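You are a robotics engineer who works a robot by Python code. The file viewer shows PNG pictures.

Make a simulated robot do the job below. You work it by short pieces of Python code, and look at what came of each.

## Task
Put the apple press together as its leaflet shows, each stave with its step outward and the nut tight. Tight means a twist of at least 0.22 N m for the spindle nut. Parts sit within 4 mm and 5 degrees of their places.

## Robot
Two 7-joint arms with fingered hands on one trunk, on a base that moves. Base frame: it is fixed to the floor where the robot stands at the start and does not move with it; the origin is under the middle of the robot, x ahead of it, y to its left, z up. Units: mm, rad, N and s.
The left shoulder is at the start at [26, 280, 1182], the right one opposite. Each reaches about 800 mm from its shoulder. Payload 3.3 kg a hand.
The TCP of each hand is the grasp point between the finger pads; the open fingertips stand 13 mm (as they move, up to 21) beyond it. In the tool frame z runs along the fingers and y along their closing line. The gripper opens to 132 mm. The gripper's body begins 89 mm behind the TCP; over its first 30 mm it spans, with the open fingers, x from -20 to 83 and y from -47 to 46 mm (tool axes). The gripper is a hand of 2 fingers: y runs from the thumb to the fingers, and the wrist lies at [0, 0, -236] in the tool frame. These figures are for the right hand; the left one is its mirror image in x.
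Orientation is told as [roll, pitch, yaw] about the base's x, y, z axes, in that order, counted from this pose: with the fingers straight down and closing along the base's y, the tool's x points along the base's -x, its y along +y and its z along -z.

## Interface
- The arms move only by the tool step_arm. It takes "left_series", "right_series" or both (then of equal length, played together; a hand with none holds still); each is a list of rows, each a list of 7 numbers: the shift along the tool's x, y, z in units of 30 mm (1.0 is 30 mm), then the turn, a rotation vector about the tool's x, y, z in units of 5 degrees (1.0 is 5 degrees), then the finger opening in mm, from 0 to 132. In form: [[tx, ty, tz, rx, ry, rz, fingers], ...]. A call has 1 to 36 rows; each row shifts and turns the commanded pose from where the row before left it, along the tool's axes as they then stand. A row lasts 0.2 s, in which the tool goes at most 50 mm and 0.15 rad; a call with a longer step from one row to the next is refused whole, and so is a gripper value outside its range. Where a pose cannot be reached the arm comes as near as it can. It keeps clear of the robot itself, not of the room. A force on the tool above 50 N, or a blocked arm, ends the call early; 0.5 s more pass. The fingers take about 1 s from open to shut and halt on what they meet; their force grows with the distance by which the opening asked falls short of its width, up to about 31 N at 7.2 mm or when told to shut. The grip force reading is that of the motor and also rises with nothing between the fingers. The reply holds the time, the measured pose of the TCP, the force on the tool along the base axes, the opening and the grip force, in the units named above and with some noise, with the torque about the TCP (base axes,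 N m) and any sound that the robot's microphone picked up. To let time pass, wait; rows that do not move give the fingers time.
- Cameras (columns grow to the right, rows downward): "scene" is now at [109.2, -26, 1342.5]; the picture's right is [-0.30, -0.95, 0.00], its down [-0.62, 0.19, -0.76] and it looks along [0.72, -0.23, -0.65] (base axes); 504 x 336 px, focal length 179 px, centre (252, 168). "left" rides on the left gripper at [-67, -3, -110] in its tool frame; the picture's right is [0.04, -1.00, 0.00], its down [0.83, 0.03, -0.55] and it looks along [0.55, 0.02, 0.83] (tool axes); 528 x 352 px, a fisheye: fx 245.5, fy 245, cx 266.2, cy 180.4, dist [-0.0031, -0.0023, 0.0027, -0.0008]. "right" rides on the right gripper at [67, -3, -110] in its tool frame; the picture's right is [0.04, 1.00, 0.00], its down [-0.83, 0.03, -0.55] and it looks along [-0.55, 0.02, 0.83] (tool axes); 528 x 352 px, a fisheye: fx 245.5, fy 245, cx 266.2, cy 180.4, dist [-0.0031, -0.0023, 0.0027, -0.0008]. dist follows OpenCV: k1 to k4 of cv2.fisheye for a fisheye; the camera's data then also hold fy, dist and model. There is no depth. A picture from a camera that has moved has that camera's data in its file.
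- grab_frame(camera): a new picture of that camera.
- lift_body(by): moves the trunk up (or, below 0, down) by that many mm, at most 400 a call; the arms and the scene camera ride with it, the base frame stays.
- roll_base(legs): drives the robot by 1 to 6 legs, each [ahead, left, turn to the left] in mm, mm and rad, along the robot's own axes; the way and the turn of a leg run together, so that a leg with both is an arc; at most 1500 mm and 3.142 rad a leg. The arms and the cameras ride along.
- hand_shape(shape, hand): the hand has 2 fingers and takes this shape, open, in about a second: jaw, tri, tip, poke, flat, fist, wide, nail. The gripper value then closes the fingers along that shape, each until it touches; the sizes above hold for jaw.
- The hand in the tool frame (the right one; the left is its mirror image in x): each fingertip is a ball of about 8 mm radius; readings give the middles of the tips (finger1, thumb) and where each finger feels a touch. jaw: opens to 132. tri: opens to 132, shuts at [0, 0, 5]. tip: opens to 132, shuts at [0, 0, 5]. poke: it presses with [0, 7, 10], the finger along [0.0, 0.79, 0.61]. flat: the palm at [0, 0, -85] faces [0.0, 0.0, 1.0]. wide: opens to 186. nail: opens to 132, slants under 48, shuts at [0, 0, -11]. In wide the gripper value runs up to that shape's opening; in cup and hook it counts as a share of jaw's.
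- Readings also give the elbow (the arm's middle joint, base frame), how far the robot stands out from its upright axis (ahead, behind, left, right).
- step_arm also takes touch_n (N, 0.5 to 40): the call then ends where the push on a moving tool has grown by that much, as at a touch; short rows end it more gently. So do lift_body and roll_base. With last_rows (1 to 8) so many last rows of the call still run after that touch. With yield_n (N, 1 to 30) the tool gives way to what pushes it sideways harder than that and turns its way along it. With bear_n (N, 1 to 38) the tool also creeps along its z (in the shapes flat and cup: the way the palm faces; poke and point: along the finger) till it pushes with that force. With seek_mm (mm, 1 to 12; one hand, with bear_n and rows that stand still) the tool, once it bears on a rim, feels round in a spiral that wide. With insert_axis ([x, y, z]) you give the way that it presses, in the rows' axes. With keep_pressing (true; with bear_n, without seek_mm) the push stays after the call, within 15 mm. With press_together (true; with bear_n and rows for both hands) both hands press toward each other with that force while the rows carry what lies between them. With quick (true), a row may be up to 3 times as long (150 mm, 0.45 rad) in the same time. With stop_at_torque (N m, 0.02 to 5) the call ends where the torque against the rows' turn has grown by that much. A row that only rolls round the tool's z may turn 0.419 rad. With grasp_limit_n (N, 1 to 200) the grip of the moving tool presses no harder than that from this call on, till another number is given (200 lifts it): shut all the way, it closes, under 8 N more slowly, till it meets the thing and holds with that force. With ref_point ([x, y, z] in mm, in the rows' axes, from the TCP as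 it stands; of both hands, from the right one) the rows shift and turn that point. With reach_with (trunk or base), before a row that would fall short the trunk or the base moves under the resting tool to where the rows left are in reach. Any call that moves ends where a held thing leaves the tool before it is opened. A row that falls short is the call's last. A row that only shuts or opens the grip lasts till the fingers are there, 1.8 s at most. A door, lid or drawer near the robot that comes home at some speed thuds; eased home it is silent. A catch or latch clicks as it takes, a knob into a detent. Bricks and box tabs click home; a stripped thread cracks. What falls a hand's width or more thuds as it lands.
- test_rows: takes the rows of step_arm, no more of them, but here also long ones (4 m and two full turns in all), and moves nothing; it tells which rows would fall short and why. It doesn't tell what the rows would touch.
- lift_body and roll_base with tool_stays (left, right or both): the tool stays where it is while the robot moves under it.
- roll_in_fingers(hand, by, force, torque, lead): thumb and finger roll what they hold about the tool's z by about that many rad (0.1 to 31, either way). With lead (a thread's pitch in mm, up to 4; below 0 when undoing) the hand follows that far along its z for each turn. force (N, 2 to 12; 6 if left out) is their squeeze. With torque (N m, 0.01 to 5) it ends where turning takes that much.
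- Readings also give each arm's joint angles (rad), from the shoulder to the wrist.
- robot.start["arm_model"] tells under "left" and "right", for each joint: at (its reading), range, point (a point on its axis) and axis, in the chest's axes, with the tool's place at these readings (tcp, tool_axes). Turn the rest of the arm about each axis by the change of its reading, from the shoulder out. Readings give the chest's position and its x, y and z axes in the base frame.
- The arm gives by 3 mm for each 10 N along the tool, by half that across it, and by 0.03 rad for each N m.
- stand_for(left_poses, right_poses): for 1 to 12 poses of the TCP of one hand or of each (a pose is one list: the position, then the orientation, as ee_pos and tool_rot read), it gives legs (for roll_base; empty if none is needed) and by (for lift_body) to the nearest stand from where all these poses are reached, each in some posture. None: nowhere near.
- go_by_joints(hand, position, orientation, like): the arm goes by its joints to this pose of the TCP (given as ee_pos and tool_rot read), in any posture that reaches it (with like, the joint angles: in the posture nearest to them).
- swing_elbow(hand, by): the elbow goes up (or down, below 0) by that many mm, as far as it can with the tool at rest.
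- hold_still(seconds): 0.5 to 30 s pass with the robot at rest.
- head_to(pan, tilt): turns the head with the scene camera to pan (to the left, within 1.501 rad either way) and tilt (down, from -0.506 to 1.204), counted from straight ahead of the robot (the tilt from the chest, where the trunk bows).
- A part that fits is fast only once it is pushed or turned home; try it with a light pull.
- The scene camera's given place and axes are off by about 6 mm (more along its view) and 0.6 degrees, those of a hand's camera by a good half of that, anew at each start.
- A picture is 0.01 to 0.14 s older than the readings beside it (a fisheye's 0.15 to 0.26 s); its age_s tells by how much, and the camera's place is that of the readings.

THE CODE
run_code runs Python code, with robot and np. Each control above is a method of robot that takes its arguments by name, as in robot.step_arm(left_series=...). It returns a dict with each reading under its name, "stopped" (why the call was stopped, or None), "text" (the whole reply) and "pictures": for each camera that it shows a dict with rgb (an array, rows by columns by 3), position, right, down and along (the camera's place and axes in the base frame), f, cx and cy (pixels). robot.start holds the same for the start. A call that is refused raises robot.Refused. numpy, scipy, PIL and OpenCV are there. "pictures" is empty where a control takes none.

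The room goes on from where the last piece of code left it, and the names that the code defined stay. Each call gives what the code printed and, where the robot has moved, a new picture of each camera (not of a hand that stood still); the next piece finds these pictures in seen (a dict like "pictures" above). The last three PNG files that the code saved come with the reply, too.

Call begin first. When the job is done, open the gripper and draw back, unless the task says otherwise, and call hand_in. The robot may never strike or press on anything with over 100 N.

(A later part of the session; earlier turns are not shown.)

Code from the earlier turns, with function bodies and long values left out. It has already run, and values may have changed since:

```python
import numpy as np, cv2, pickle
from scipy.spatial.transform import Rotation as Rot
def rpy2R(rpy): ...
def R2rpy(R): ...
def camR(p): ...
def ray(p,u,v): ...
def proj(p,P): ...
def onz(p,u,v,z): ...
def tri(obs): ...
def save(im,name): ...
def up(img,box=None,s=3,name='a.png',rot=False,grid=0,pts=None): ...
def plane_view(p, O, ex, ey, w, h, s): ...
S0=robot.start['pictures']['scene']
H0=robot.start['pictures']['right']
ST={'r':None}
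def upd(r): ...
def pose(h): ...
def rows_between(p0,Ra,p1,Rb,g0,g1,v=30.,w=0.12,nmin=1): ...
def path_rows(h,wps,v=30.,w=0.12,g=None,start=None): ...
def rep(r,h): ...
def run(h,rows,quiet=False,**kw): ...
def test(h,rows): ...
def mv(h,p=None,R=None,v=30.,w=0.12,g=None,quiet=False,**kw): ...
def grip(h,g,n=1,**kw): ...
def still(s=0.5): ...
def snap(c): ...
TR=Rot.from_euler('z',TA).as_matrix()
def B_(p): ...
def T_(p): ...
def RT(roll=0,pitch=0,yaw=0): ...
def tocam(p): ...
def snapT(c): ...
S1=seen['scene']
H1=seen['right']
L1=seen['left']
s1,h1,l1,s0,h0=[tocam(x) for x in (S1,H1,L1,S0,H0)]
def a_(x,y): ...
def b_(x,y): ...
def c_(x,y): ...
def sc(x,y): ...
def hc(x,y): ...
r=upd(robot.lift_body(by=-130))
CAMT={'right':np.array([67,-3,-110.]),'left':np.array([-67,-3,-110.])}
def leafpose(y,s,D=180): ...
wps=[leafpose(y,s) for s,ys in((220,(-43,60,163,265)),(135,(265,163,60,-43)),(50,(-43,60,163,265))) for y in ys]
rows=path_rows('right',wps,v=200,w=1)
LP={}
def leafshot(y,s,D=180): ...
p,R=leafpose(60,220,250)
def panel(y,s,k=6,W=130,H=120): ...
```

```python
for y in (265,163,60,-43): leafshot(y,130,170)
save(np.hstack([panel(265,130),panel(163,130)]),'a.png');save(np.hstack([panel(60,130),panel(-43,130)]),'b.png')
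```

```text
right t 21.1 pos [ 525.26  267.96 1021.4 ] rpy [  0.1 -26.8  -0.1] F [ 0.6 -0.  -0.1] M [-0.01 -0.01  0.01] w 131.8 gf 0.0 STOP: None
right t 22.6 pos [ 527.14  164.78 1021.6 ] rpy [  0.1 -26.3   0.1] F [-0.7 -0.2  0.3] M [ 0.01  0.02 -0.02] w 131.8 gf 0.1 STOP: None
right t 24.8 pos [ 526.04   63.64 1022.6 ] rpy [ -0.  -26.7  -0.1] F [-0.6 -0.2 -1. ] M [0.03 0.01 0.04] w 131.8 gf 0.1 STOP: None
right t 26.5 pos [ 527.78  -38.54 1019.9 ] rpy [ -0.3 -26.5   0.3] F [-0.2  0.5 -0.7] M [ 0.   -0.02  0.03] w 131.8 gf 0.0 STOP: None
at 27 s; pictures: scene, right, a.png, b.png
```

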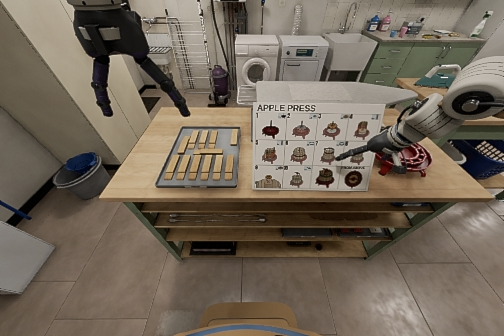

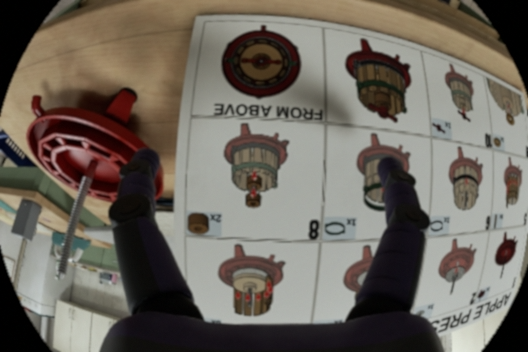

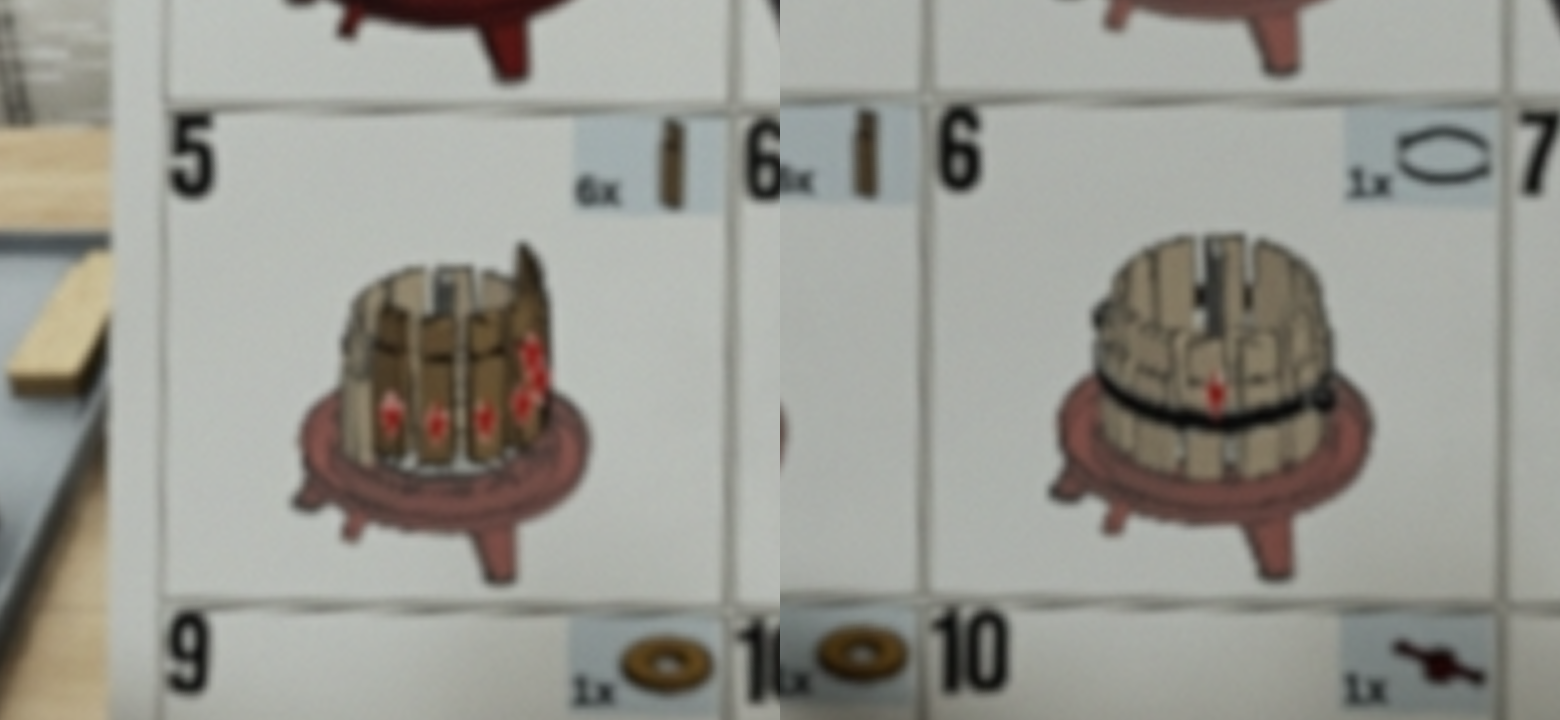

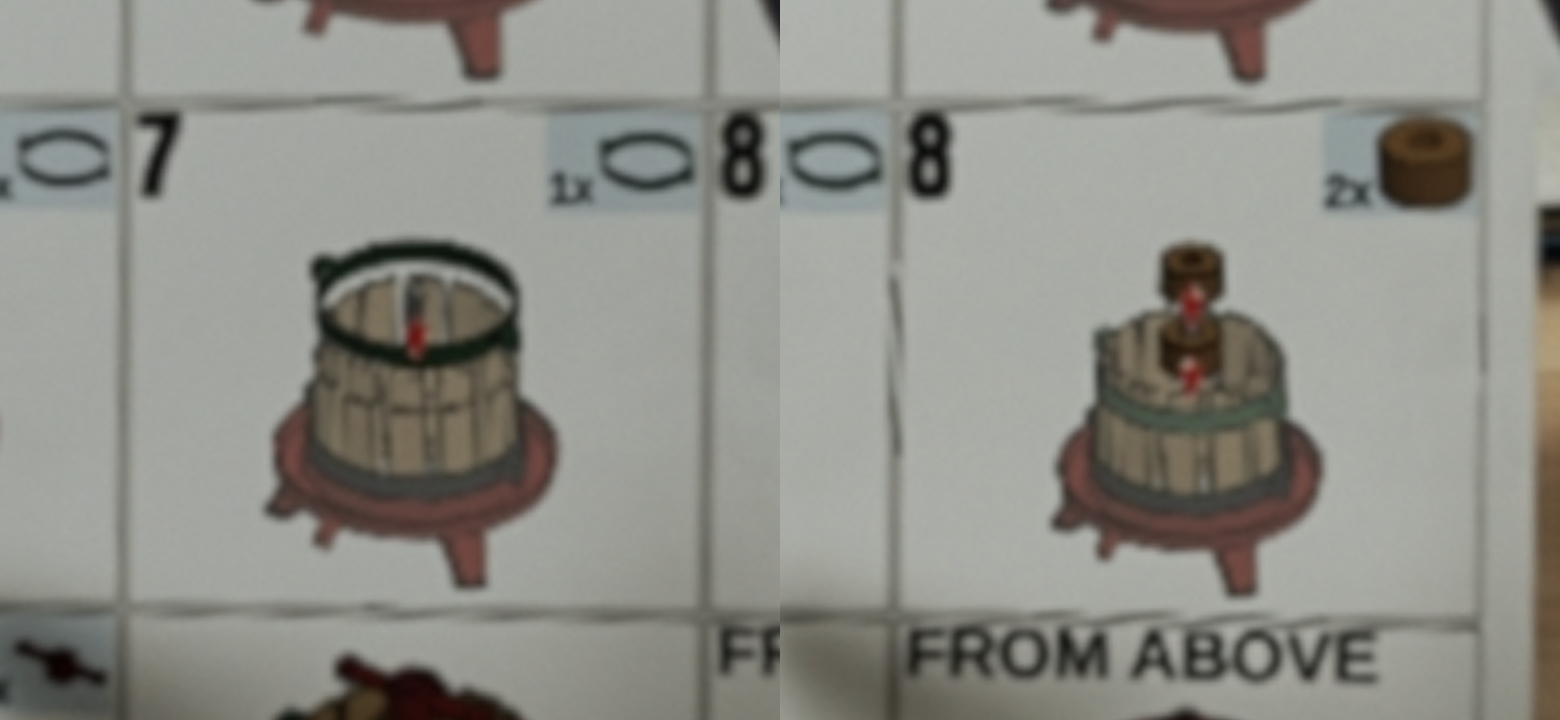

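```python
for y in (-43,60,163,265): leafshot(y,50,170)
save(np.hstack([panel(265,50),panel(163,50)]),'a.png');save(np.hstack([panel(60,50),panel(-43,50)]),'b.png')
```

```text
right t 28.1 pos [487.71 -41.88 951.2 ] rpy [  0.1 -26.3  -0.1] F [-0.2  0.1 -0.4] M [-0.02 -0.01  0.01] w 131.8 gf 0.0 STOP: None
right t 29.9 pos [486.15  64.98 952.1 ] rpy [  0.1 -26.3  -0.2] F [0.  0.4 0.4] M [ 0.    0.   -0.01] w 131.8 gf 0.0 STOP: None
right t 31.5 pos [487.73 165.41 950.1 ] rpy [ -0.5 -26.7   0.2] F [ 0.3 -0.4  0.5] M [0.   0.02 0.02] w 131.8 gf 0.0 STOP: None
right t 33.0 pos [485.34 268.98 953.9 ] rpy [ -0.1 -26.4  -0.2] F [-0.6 -0.   0. ] M [ 0.02 -0.   -0.01] w 131.8 gf 0.1 STOP: None
at 33 s; pictures: scene, right, a.png, b.png
```

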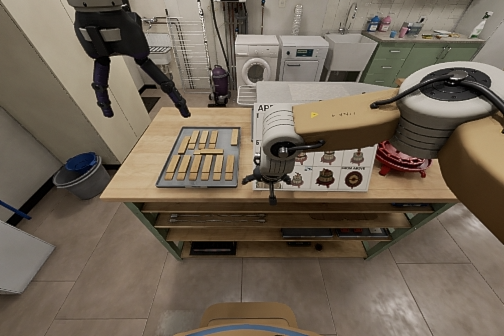

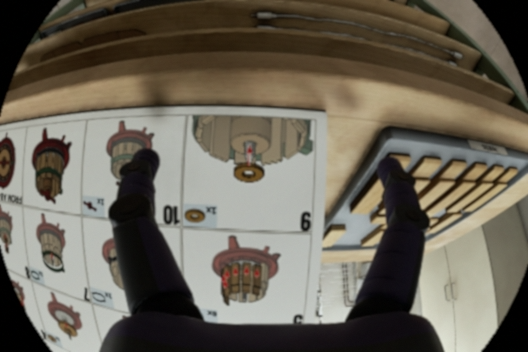

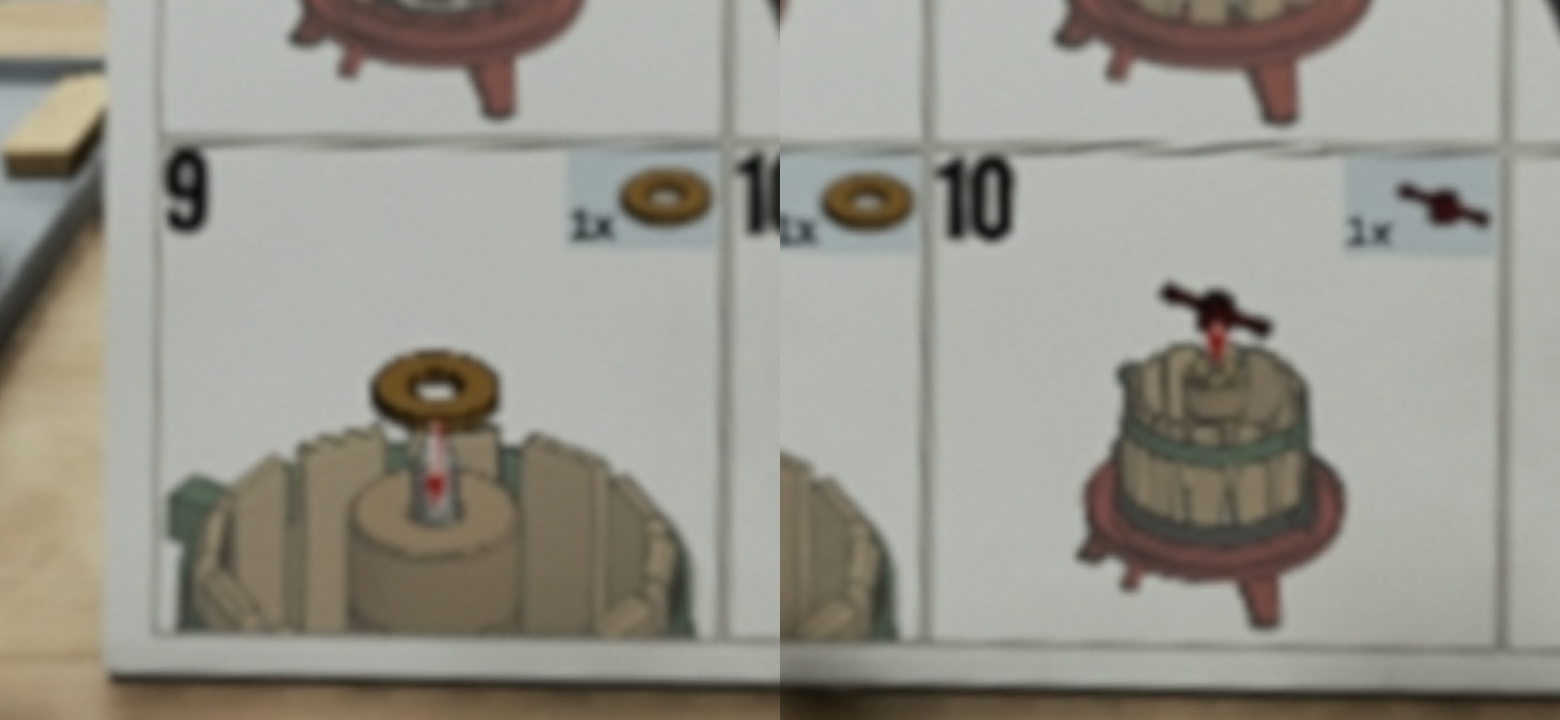

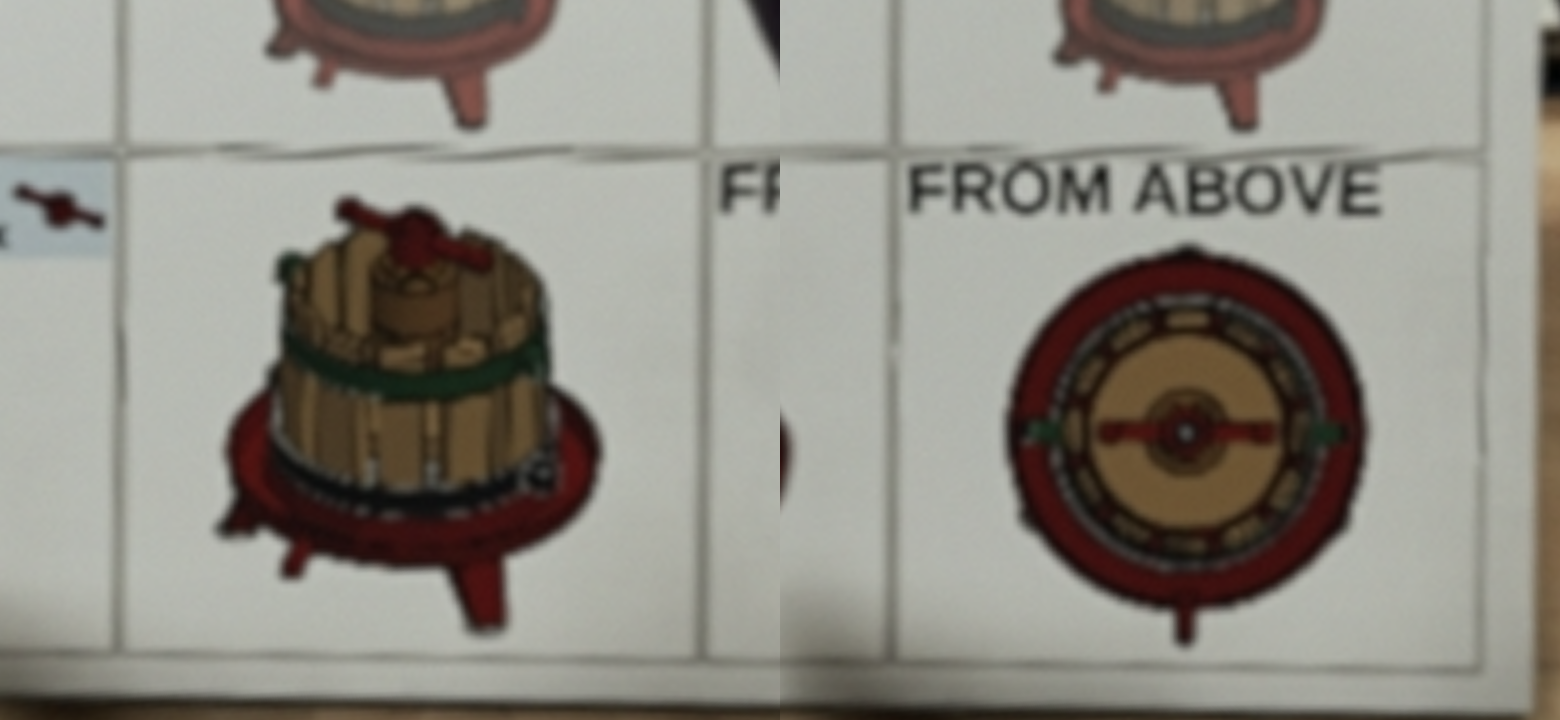

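```python
mv('right',B_([420,200,1050]),None); mv('right',B_([420,100,1280]),RT(0,0,0))
for z in (150,200,250,300):
    print(z,onz(s1,250,306,z),onz(h1,293,30,z),onz(l1,305,82,z),onz(l1,305,78,z))
r=upd(robot.lift_body(by=200)); print(r['chest position'],r['trunk travel left (down, up)'])
ims=[]
for pan,tilt in((0.9,0.6),(-0.9,0.6),(0,1.2)):
    robot.head_to(pan=pan,tilt=tilt); p=snapT('scene'); LP[('room',pan)]=p; ims.append(p['rgb'])
up(ims[0],None,2,'a.png',grid=40);up(ims[1],None,2,'b.png',grid=40);up(ims[2],None,2,'c.png',grid=40)
```

```text
right t 34.9 pos [ 419.74  197.81 1048.2 ] rpy [  0.1 -26.5  -0.1] F [-0.1  0.1 -0.5] M [-0.   -0.02  0.  ] w 131.8 gf 0.1 STOP: None
right t 37.8 pos [ 419.84  103.87 1270.8 ] rpy [ 0.1 -0.9  0.1] F [ 0.1 -0.7  0.4] M [-0.03  0.02  0.  ] w 131.8 gf 0.1 STOP: None
150 [260.49  12.   150.  ] [269.88  -1.34 150.  ] [245.45  -6.9  150.  ] [268.05  -6.84 150.  ]
200 [254.79  11.58 200.  ] [271.67  -6.39 200.  ] [255.05   0.57 200.  ] [276.81   0.64 200.  ]
250 [249.09  11.17 250.  ] [273.47 -11.44 250.  ] [264.66   8.05 250.  ] [285.56   8.11 250.  ]
300 [243.4   10.75 300.  ] [275.26 -16.49 300.  ] [274.26  15.52 300.  ] [294.31  15.58 300.  ]
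[87.1, 319.9, 1471.0] [-753.0, 8.0]
at 46 s; pictures: scene, right, left, a.png, b.png, c.png
```

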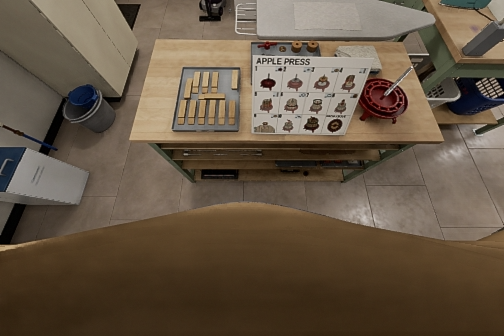

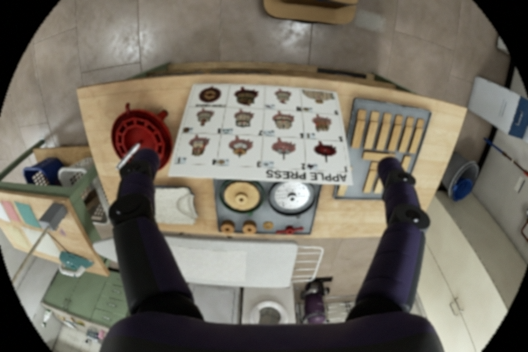

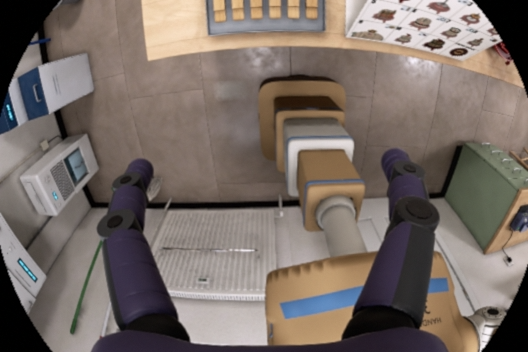

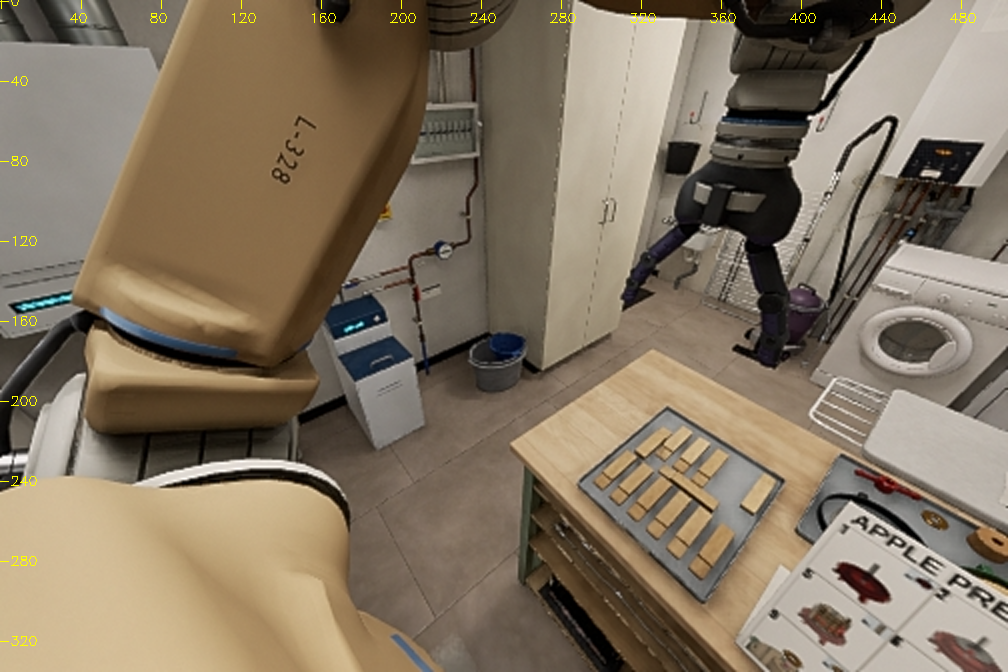

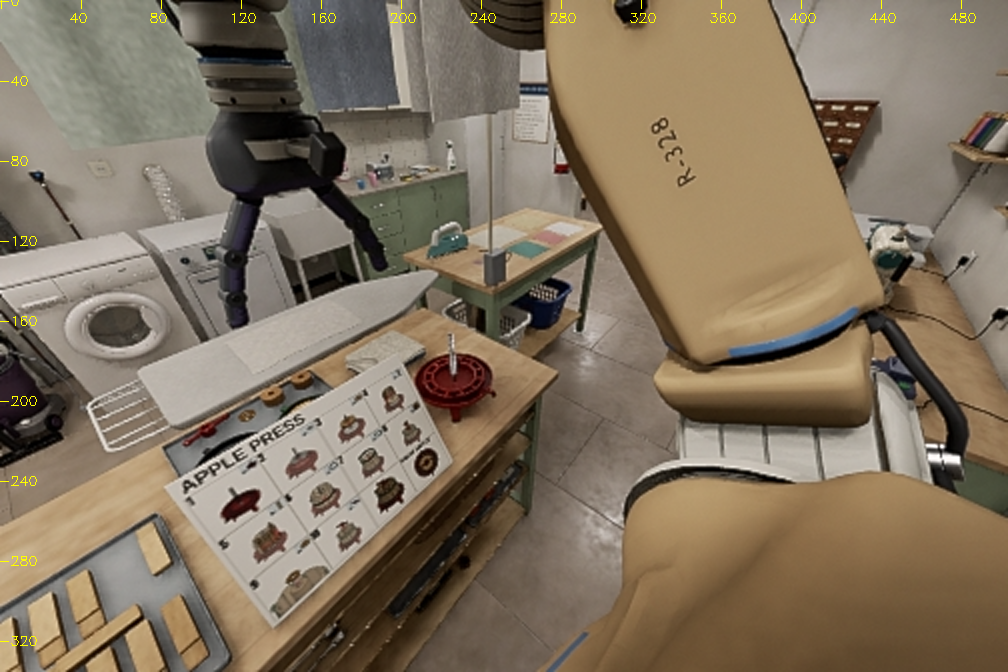

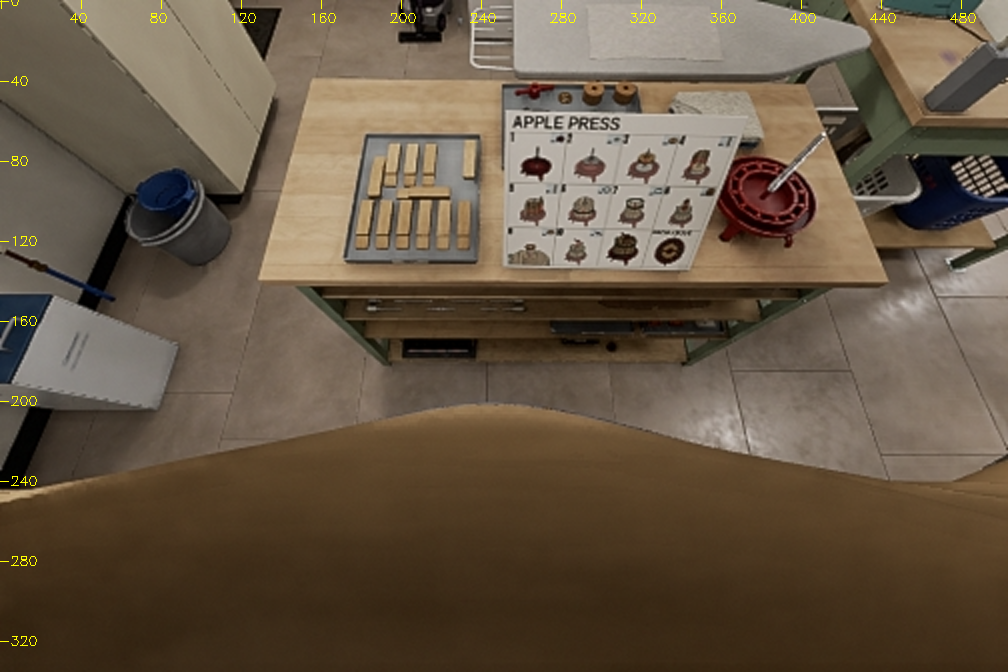

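```python
pa,pb,pc=LP[('room',0.9)],LP[('room',-0.9)],LP[('room',0)]
for n,(u,v) in dict(legL=(388,364),legR=(687,364),cupb_near=(240,200),cupb_far=(278,100),softener=(180,345),soft2=(160,408),bucket=(228,240),vac=(420,42),leg2=(950,268)).items():
    print(n,onz(pc,u/2,v/2,0))
for n,(u,v) in dict(legL=(522,582),cupb_near=(541,372),cupb_far=(615,333),softener=(425,425),washer=(810,380)).items():
    print(n,onz(pa,u/2,v/2,0))
print('legR',onz(pb,528/2,515/2,0))
print('shelf',[onz(pc,540/2,362/2,z) for z in (100,150,200)])
for n,(u,v) in dict(FL=(259,280),FR=(887,283),BL=(314,79),BR=(805,85),nut=(535,91),wash=(565,98),b1=(593,90),b2=(626,90),ib=(520,78),ib2=(860,45)).items():
    print(n,onz(pc,u/2,v/2,888))
def P6(p,R): return [float(x) for x in list(B_(p))+list(R2rpy(R))]
for pitch in (0,-30,-45,-60):
  for x in (880,1050):
    r=robot.stand_for(right_poses=[P6([x,50,920],RT(0,pitch,0))]); print(pitch,x,{k:v for k,v in r.items() if k in('legs','by')})
print(r['text'])
```

```text
legL [549.61 866.2    0.  ]
legR [ 546.46 -517.67    0.  ]
cupb_near [1503.5  1800.41    0.  ]
cupb_far [2303.39 1767.32   -0.  ]
softener [ 645.17 1859.06    0.  ]
soft2 [ 349.31 1852.41    0.  ]
bucket [1236.98 1794.43    0.  ]
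vac [2879.92  908.52    0.  ]
leg2 [ 1056.41 -1964.77     0.  ]
legL [521.48 856.86   0.  ]
cupb_near [1482.97 1765.63    0.  ]
cupb_far [2294.28 1747.04    0.  ]
softener [ 609.56 1841.32    0.  ]
washer [2862.17  555.57    0.  ]
legR [ 548.3  -528.88    0.  ]
shelf [array([527.38, 172.83, 100.  ]), array([512.25, 178.1 , 150.  ]), array([497.11, 183.36, 200.  ])]
FL [482.4  880.25 888.  ]
FR [ 471.5  -528.58  888.  ]
BL [1150.32  881.97  888.  ]
BR [1121.28 -541.95  888.  ]
nut [1097.96  239.18  888.  ]
wash [1068.93  155.06  888.  ]
b1 [1101.73   72.63  888.  ]
b2 [1101.51  -22.05  888.  ]
ib [1153.2   281.15  888.  ]
ib2 [1300.63 -765.32  888.  ]
0 880 {'legs': [[225.0, 0.0, 0.0], [0.0, 0.0, 1.047]], 'by': -200.0}
0 1050 {'legs': None, 'by': None}
-30 880 {'legs': [[225.0, 0.0, 0.0], [0.0, 0.0, 0.262]], 'by': -300.0}
-30 1050 {'legs': [[225.0, -150.0, 0.0], [0.0, 0.0, 1.047]], 'by': -300.0}
-45 880 {'legs': [[225.0, 0.0, 0.0]], 'by': -400.0}
-45 1050 {'legs': [[225.0, -75.0, 0.0], [0.0, 0.0, 1.047]], 'by': -200.0}
-60 880 {'legs': [[225.0, 0.0, 0.0]], 'by': -300.0}
-60 1050 {'legs': [[225.0, -75.0, 0.0], [0.0, 0.0, 0.524]], 'by': -400.0}
legs: [[225.0, -75.0, 0.0], [0.0, 0.0, 0.524]]
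by: -400.0
at 46 s; pictures: scene
```

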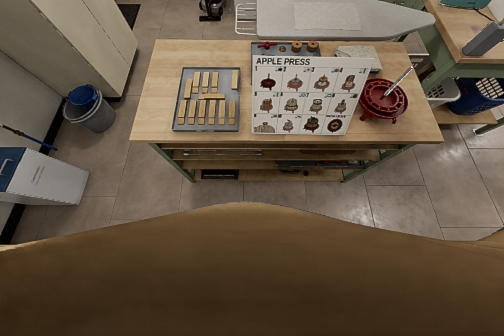

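```python
import time,datetime
lib3=r'''
AM=robot.start['arm_model']
def fk(h,q):
    m=AM[h]; R=np.eye(3); t=np.zeros(3); pts=[];axs=[]
    for i in range(7):
        a=np.array(m['axis'][i]);a=a/np.linalg.norm(a);p=np.array(m['point'][i])
        pts.append(R@p+t);axs.append(R@a)
        Ri=Rot.from_rotvec(a*(q[i]-m['at'][i])).as_matrix()
        t=R@(p-Ri@p)+t; R=R@Ri
    return R@np.array(m['tcp'])+t, R@np.array(m['tool_axes']).T, np.array(pts),np.array(axs)
def chestT():
    r=ST['r']; return T_(r['chest position']), TR.T@np.array(r['chest axes']).T
def mkchest(x,y,hd,z):
    Rz=Rot.from_euler('z',hd,degrees=True).as_matrix()
    return np.array([x,y,z])+Rz@[6,0,0],Rz
def ik(h,pT,RTt,chest=None,q0=None,n=1,margin=0.08,seed=0):
    c,Rc=chestT() if chest is None else chest
    p=Rc.T@(np.array(pT,float)-c); R=Rc.T@RTt
    rg=np.array(AM[h]['range']); lo=rg[:,0]+margin; hi=rg[:,1]-margin
    rng=np.random.default_rng(seed); out=[]
    for k in range(n):
        q=np.clip(np.array(ST['r'][h+'_joint angles'] if q0 is None else q0),lo,hi) if k==0 else rng.uniform(lo,hi)
        for it in range(120):
            P,Rr,pts,axs=fk(h,q)
            e=np.r_[p-P,200*Rot.from_matrix(R@Rr.T).as_rotvec()]
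            if np.linalg.norm(e)<0.3: break
            J=np.vstack([np.cross(axs,P-pts).T,200*axs.T])
            act=np.ones(7,bool)
            for _ in range(3):
                Ja=J*act; dq=Ja.T@np.linalg.solve(Ja@Ja.T+100*np.eye(6),e)
                bad=((q<=lo+1e-6)&(dq<0))|((q>=hi-1e-6)&(dq>0))
                if not bad.any(): break
                act&=~bad
            s=np.abs(dq).max()
            if s>.3: dq*=.3/s
            q=np.clip(q+dq,lo,hi)
        out.append((float(np.linalg.norm(e)),q,pts@Rc.T+c))
    return out
def RTt(roll=0,pitch=0,yaw=0): return rpy2R(np.radians([roll,pitch,yaw]))
'''
open('lib3.py','w').write(lib3); exec(lib3)
for h in('left','right'):
    q=ST['r'][h+'_joint angles']; P,R,pts,ax=fk(h,q); c,Rc=chestT()
    print(h,q,Rc@P+c,T_(ST['r'][h+'_ee_pos']))
    P,R,pts,ax=fk(h,np.zeros(7)); print(P,'\n',R,'\n',pts,'\n',ax)
up(L1,(230,60,400,260),6,'a.png',grid=10)
```

```text
left [2.578, -0.007, -2.546, 1.253, -1.073, 1.229, -2.096] [ 429.09  525.09 1440.57] [ 432.48  523.75 1437.7 ]
[  18.68  279.77 -795.53] 
 [[ 0.  1.  0.]
 [ 1. -0.  0.]
 [ 0.  0. -1.]] 
 [[  15.6   213.8     0.9 ]
 [  15.65  279.8     0.85]
 [  15.95  279.79  -86.49]
 [  44.99  279.73 -290.27]
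 [  17.5   279.8  -488.41]
 [  17.78  279.83 -559.19]
 [  17.98  279.78 -614.12]] 
 [[ 0. -1. -0.]
 [ 1. -0.  0.]
 [-0. -0.  1.]
 [-0. -1. -0.]
 [ 1. -0.  0.]
 [-0. -1. -0.]
 [-0. -0.  1.]]
right [2.581, -0.003, -2.545, 1.107, -1.464, 1.26, 0.627] [ 417.73  105.98 1472.46] [ 421.21  106.68 1469.4 ]
[  18.61 -280.24 -795.62] 
 [[ 0.  1.  0.]
 [ 1. -0.  0.]
 [ 0.  0. -1.]] 
 [[  15.7  -214.6     0.8 ]
 [  15.71 -280.6     0.76]
 [  16.06 -280.55  -86.52]
 [  45.03 -280.42 -290.3 ]
 [  17.46 -280.39 -488.45]
 [  17.75 -280.35 -559.27]
 [  17.99 -280.33 -614.2 ]] 
 [[ 0. -1. -0.]
 [-1. -0. -0.]
 [ 0.  0. -1.]
 [-0. -1. -0.]
 [-1.  0. -0.]
 [-0. -1. -0.]
 [ 0.  0. -1.]]
at 46 s; pictures: a.png
```

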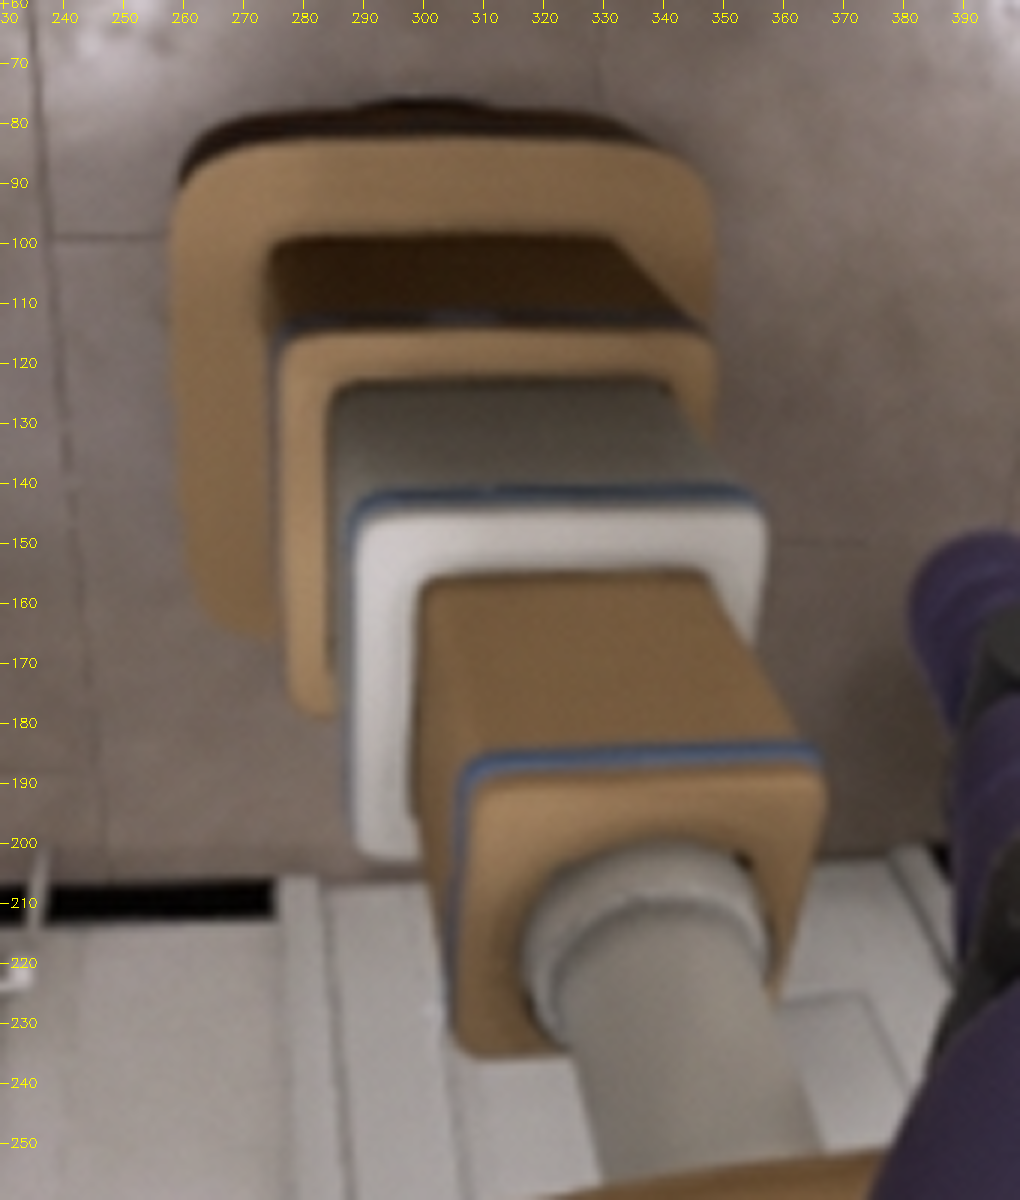

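```python
print([onz(l1,u,v,200) for u,v in((258,110),(349,110),(305,82),(305,77),(265,166))], onz(l1,260,207,0))
robot.head_to(pan=0,tilt=0.15); u1=snapT('scene')
def basepose():
    r=ST['r']; c,Rc=chestT(); hd=np.arctan2(Rc[1,0],Rc[0,0]); b=T_([*r['robot x, y, heading'][:2],0])
    return b[0],b[1],np.degrees(hd)
def drive(x,y,hd=None,**kw):
    bx,by,h0=basepose(); hd=h0 if hd is None else hd
    Rz=Rot.from_euler('z',h0,degrees=True).as_matrix(); d=Rz.T@[x-bx,y-by,0]
    legs=[]
    if np.hypot(d[0],d[1])>3: legs.append([float(d[0]),float(d[1]),0.])
    if abs(hd-h0)>0.7: legs.append([0.,0.,float(np.radians(hd-h0))])
    if not legs: return
    r=upd(robot.roll_base(legs=legs,**kw)); print('base',np.round(basepose(),1),'STOP',r['stopped']); return r
def body(z,**kw):
    r=upd(robot.lift_body(by=float(z-ST['r']['chest position'][2]),**kw)); print('chest',chestT()[0],'STOP',r['stopped']); return r
body(1400)
drive(170,20,0)
u2=snapT('scene')
up(u1,None,2,'a.png',grid=40);up(u2,None,2,'b.png',grid=40)
robot.head_to(pan=-0.4,tilt=0.9)
```

```text
[array([106.57, 253.26, 200.  ]), array([  99.47, -251.87,  200.  ]), array([255.05,   0.57, 200.  ]), array([282.22,   0.65, 200.  ]), array([-246.35,  232.23,  200.  ])] [-733.1   295.49    0.  ]
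chest [   5.41  329.79 1400.7 ] STOP None
base [167.9  20.7   0.1] STOP None
at 54 s; pictures: scene, right, left, a.png, b.png
```

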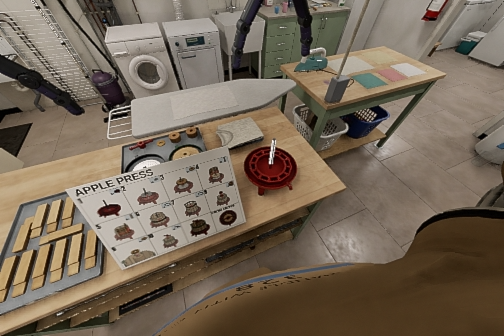

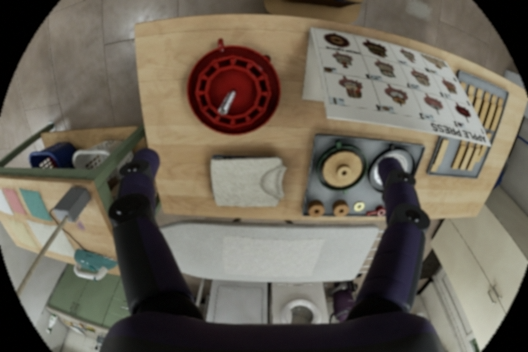

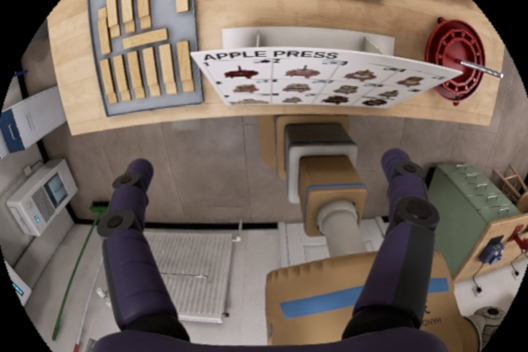

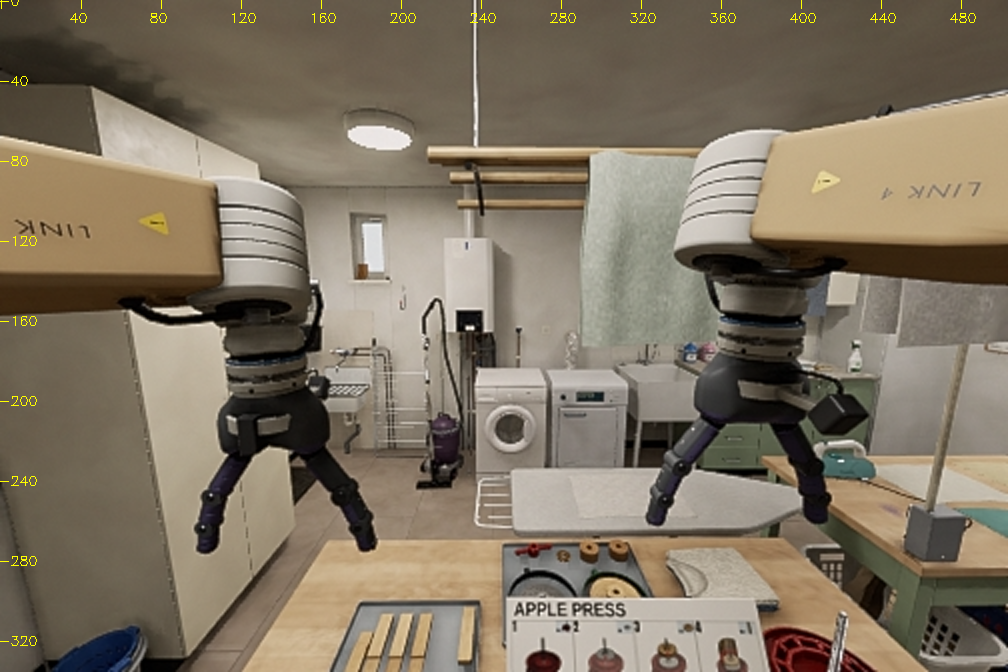

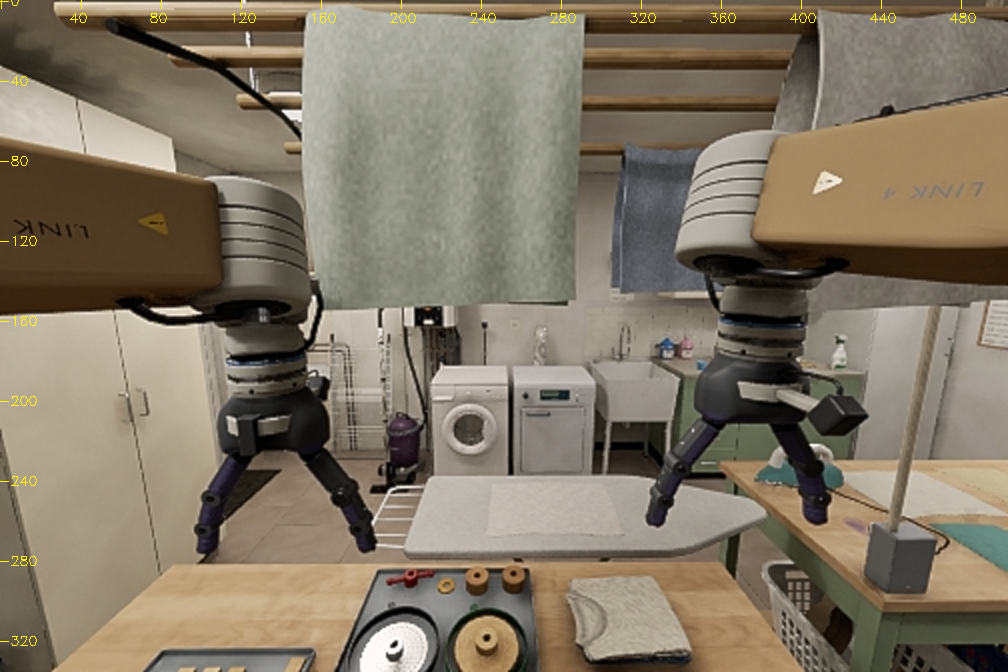

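```python
for n,a,b in [('towel BL',(583,345),(315,308)),('towel TL',(592,155),(308,15)),('rail end',(428,154),(56,9)),('rail2 end',(450,178),(172,55)),('weight',(935,505),(900,525))]:
    print(n,tri([(u1,a[0]/2,a[1]/2),(u2,b[0]/2,b[1]/2)]))
h2=tocam(seen['right']); l2=tocam(seen['left'])
im=plane_view(h2,[1150,400,900],[0,-1,0],[-1,0,0],900,700,1.6); save(im,'a.png')
im=plane_view(l2,[950,800,890],[0,-1,0],[-1,0,0],1000,500,1.4); save(im,'b.png')
print(ST['r']['left_elbow'],ST['r']['right_elbow'])
```

```text
towel BL (array([ 652.05,  209.14, 1588.55]), [0.3, 0.5])
towel TL (array([ 668.39,  202.  , 1865.38]), [0.3, 0.5])
rail end (array([ 666.54,  438.45, 1867.57]), [0.3, 0.5])
rail2 end (array([ 761.98,  416.96, 1870.97]), [3.7, 5.5])
weight (array([1118.99, -994.72, 1002.05]), [0.9, 1.1])
[421.5, 183.6, 1634.2] [296.5, -328.0, 1633.7]
at 54 s; pictures: a.png, b.png
```

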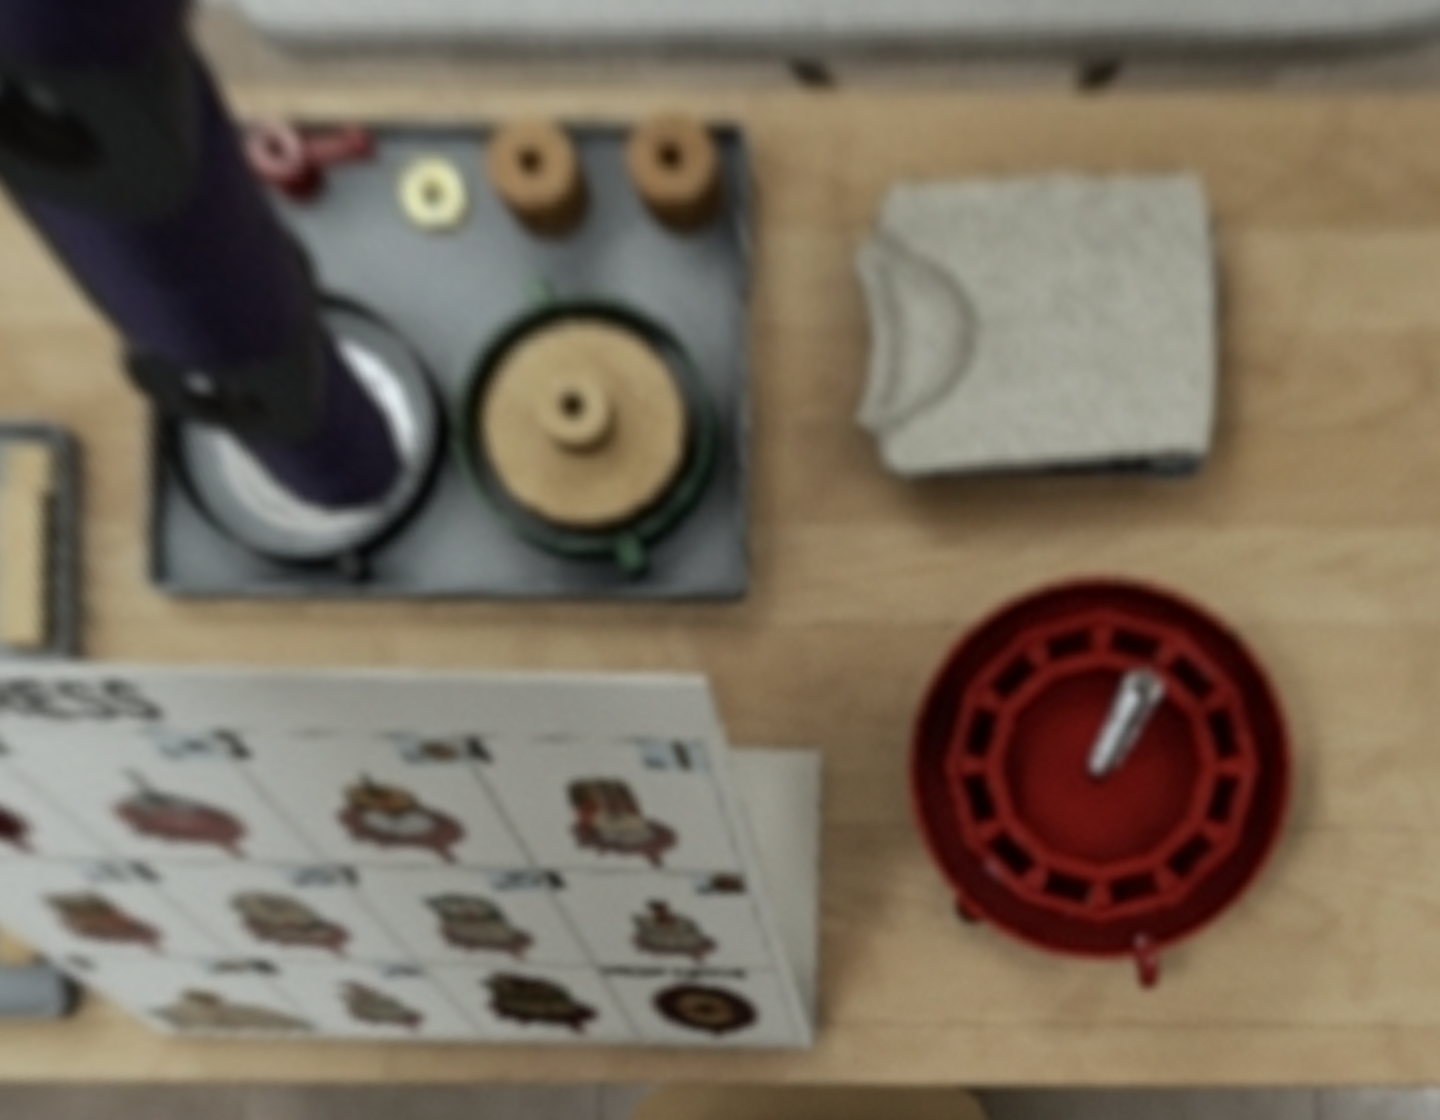

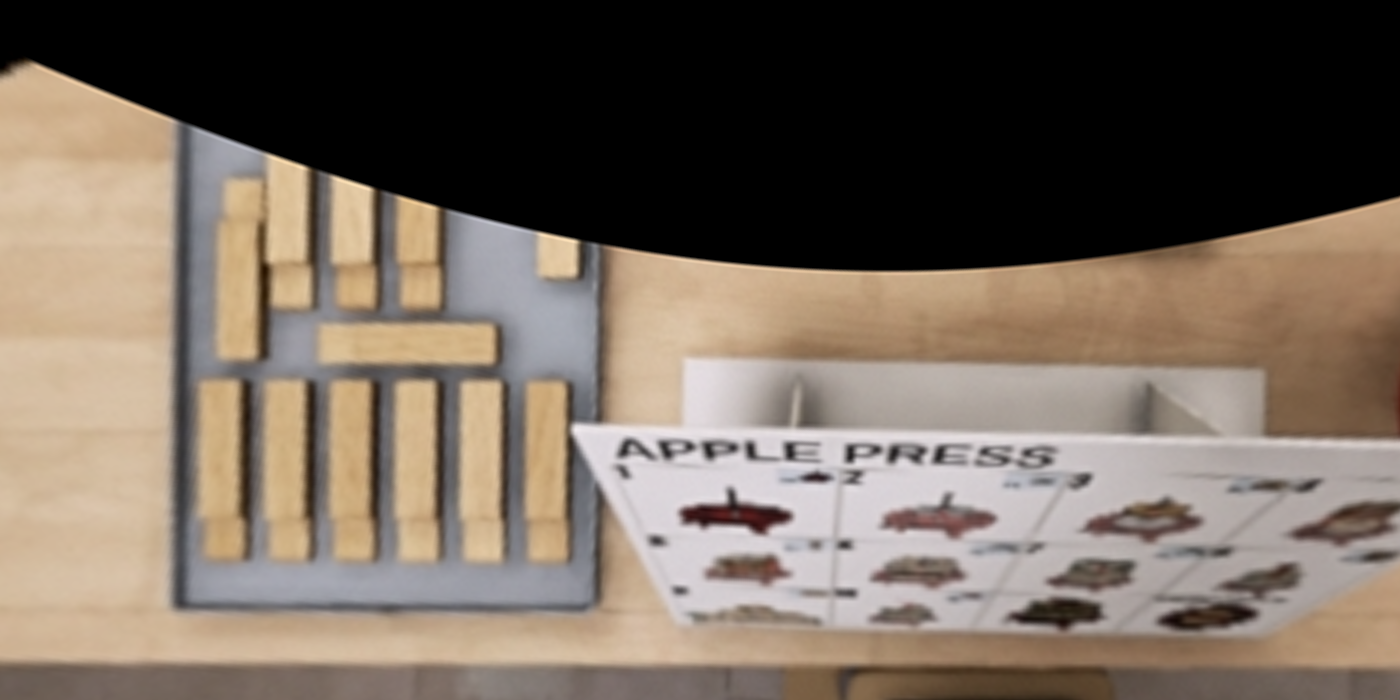

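```python
body(1280)
def mT(h,p=None,R=None,**kw):
    return mv(h,None if p is None else B_(p),None if R is None else TR@R,**kw)
def poseT(h):
    p,R=pose(h); return T_(p),TR.T@R
def chk(h,wps):
    rows=path_rows(h,[(None if p is None else B_(p),None if R is None else TR@R) for p,R in wps],v=150,w=.5)
    return robot.test_rows(**{h+'_series':rows})['text'].split('\n'+h+' fingertips')[0]
def shot(h,settle=0.6):
    still(settle); p=snapT(h); p['tcp'],p['Rt']=poseT(h); p['h']=h; SH.append(p); return p
SH=[]
wps=[([640,-270,1200],RTt(0,0,0)),([600,-270,1160],RTt(0,10,0)),([570,-270,1100],RTt(0,-10,0))]
print(chk('right',wps))
for p,R in wps:
    mT('right',p,R); shot('right')
up(SH[0],(130,20,400,260),4,'a.png',grid=20);up(SH[1],(130,20,400,300),4,'b.png',grid=20);up(SH[2],(100,20,420,300),4,'c.png',grid=20)
```

```text
chest [ 175.78   17.82 1278.  ] STOP None
every row is in reach
right t 57.0 pos [ 640.1  -271.35 1199.4 ] rpy [ 0.2 -0.1  0. ] F [ 0.2  0.5 -0.6] M [-0.01  0.02 -0.01] w 131.8 gf 0.1 STOP: None
right t 58.5 pos [ 598.58 -271.35 1160.3 ] rpy [ 0.1 10.   0. ] F [ 0.1  0.1 -0.6] M [ 0.03 -0.03  0.01] w 131.8 gf 0.0 STOP: None
right t 60.6 pos [ 571.47 -268.38 1101.3 ] rpy [-0.2 -9.8  0.1] F [-0.6  0.   0.3] M [0.01 0.02 0.04] w 131.9 gf 0.0 STOP: None
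at 61 s; pictures: scene, right, left, a.png, b.png, c.png
```

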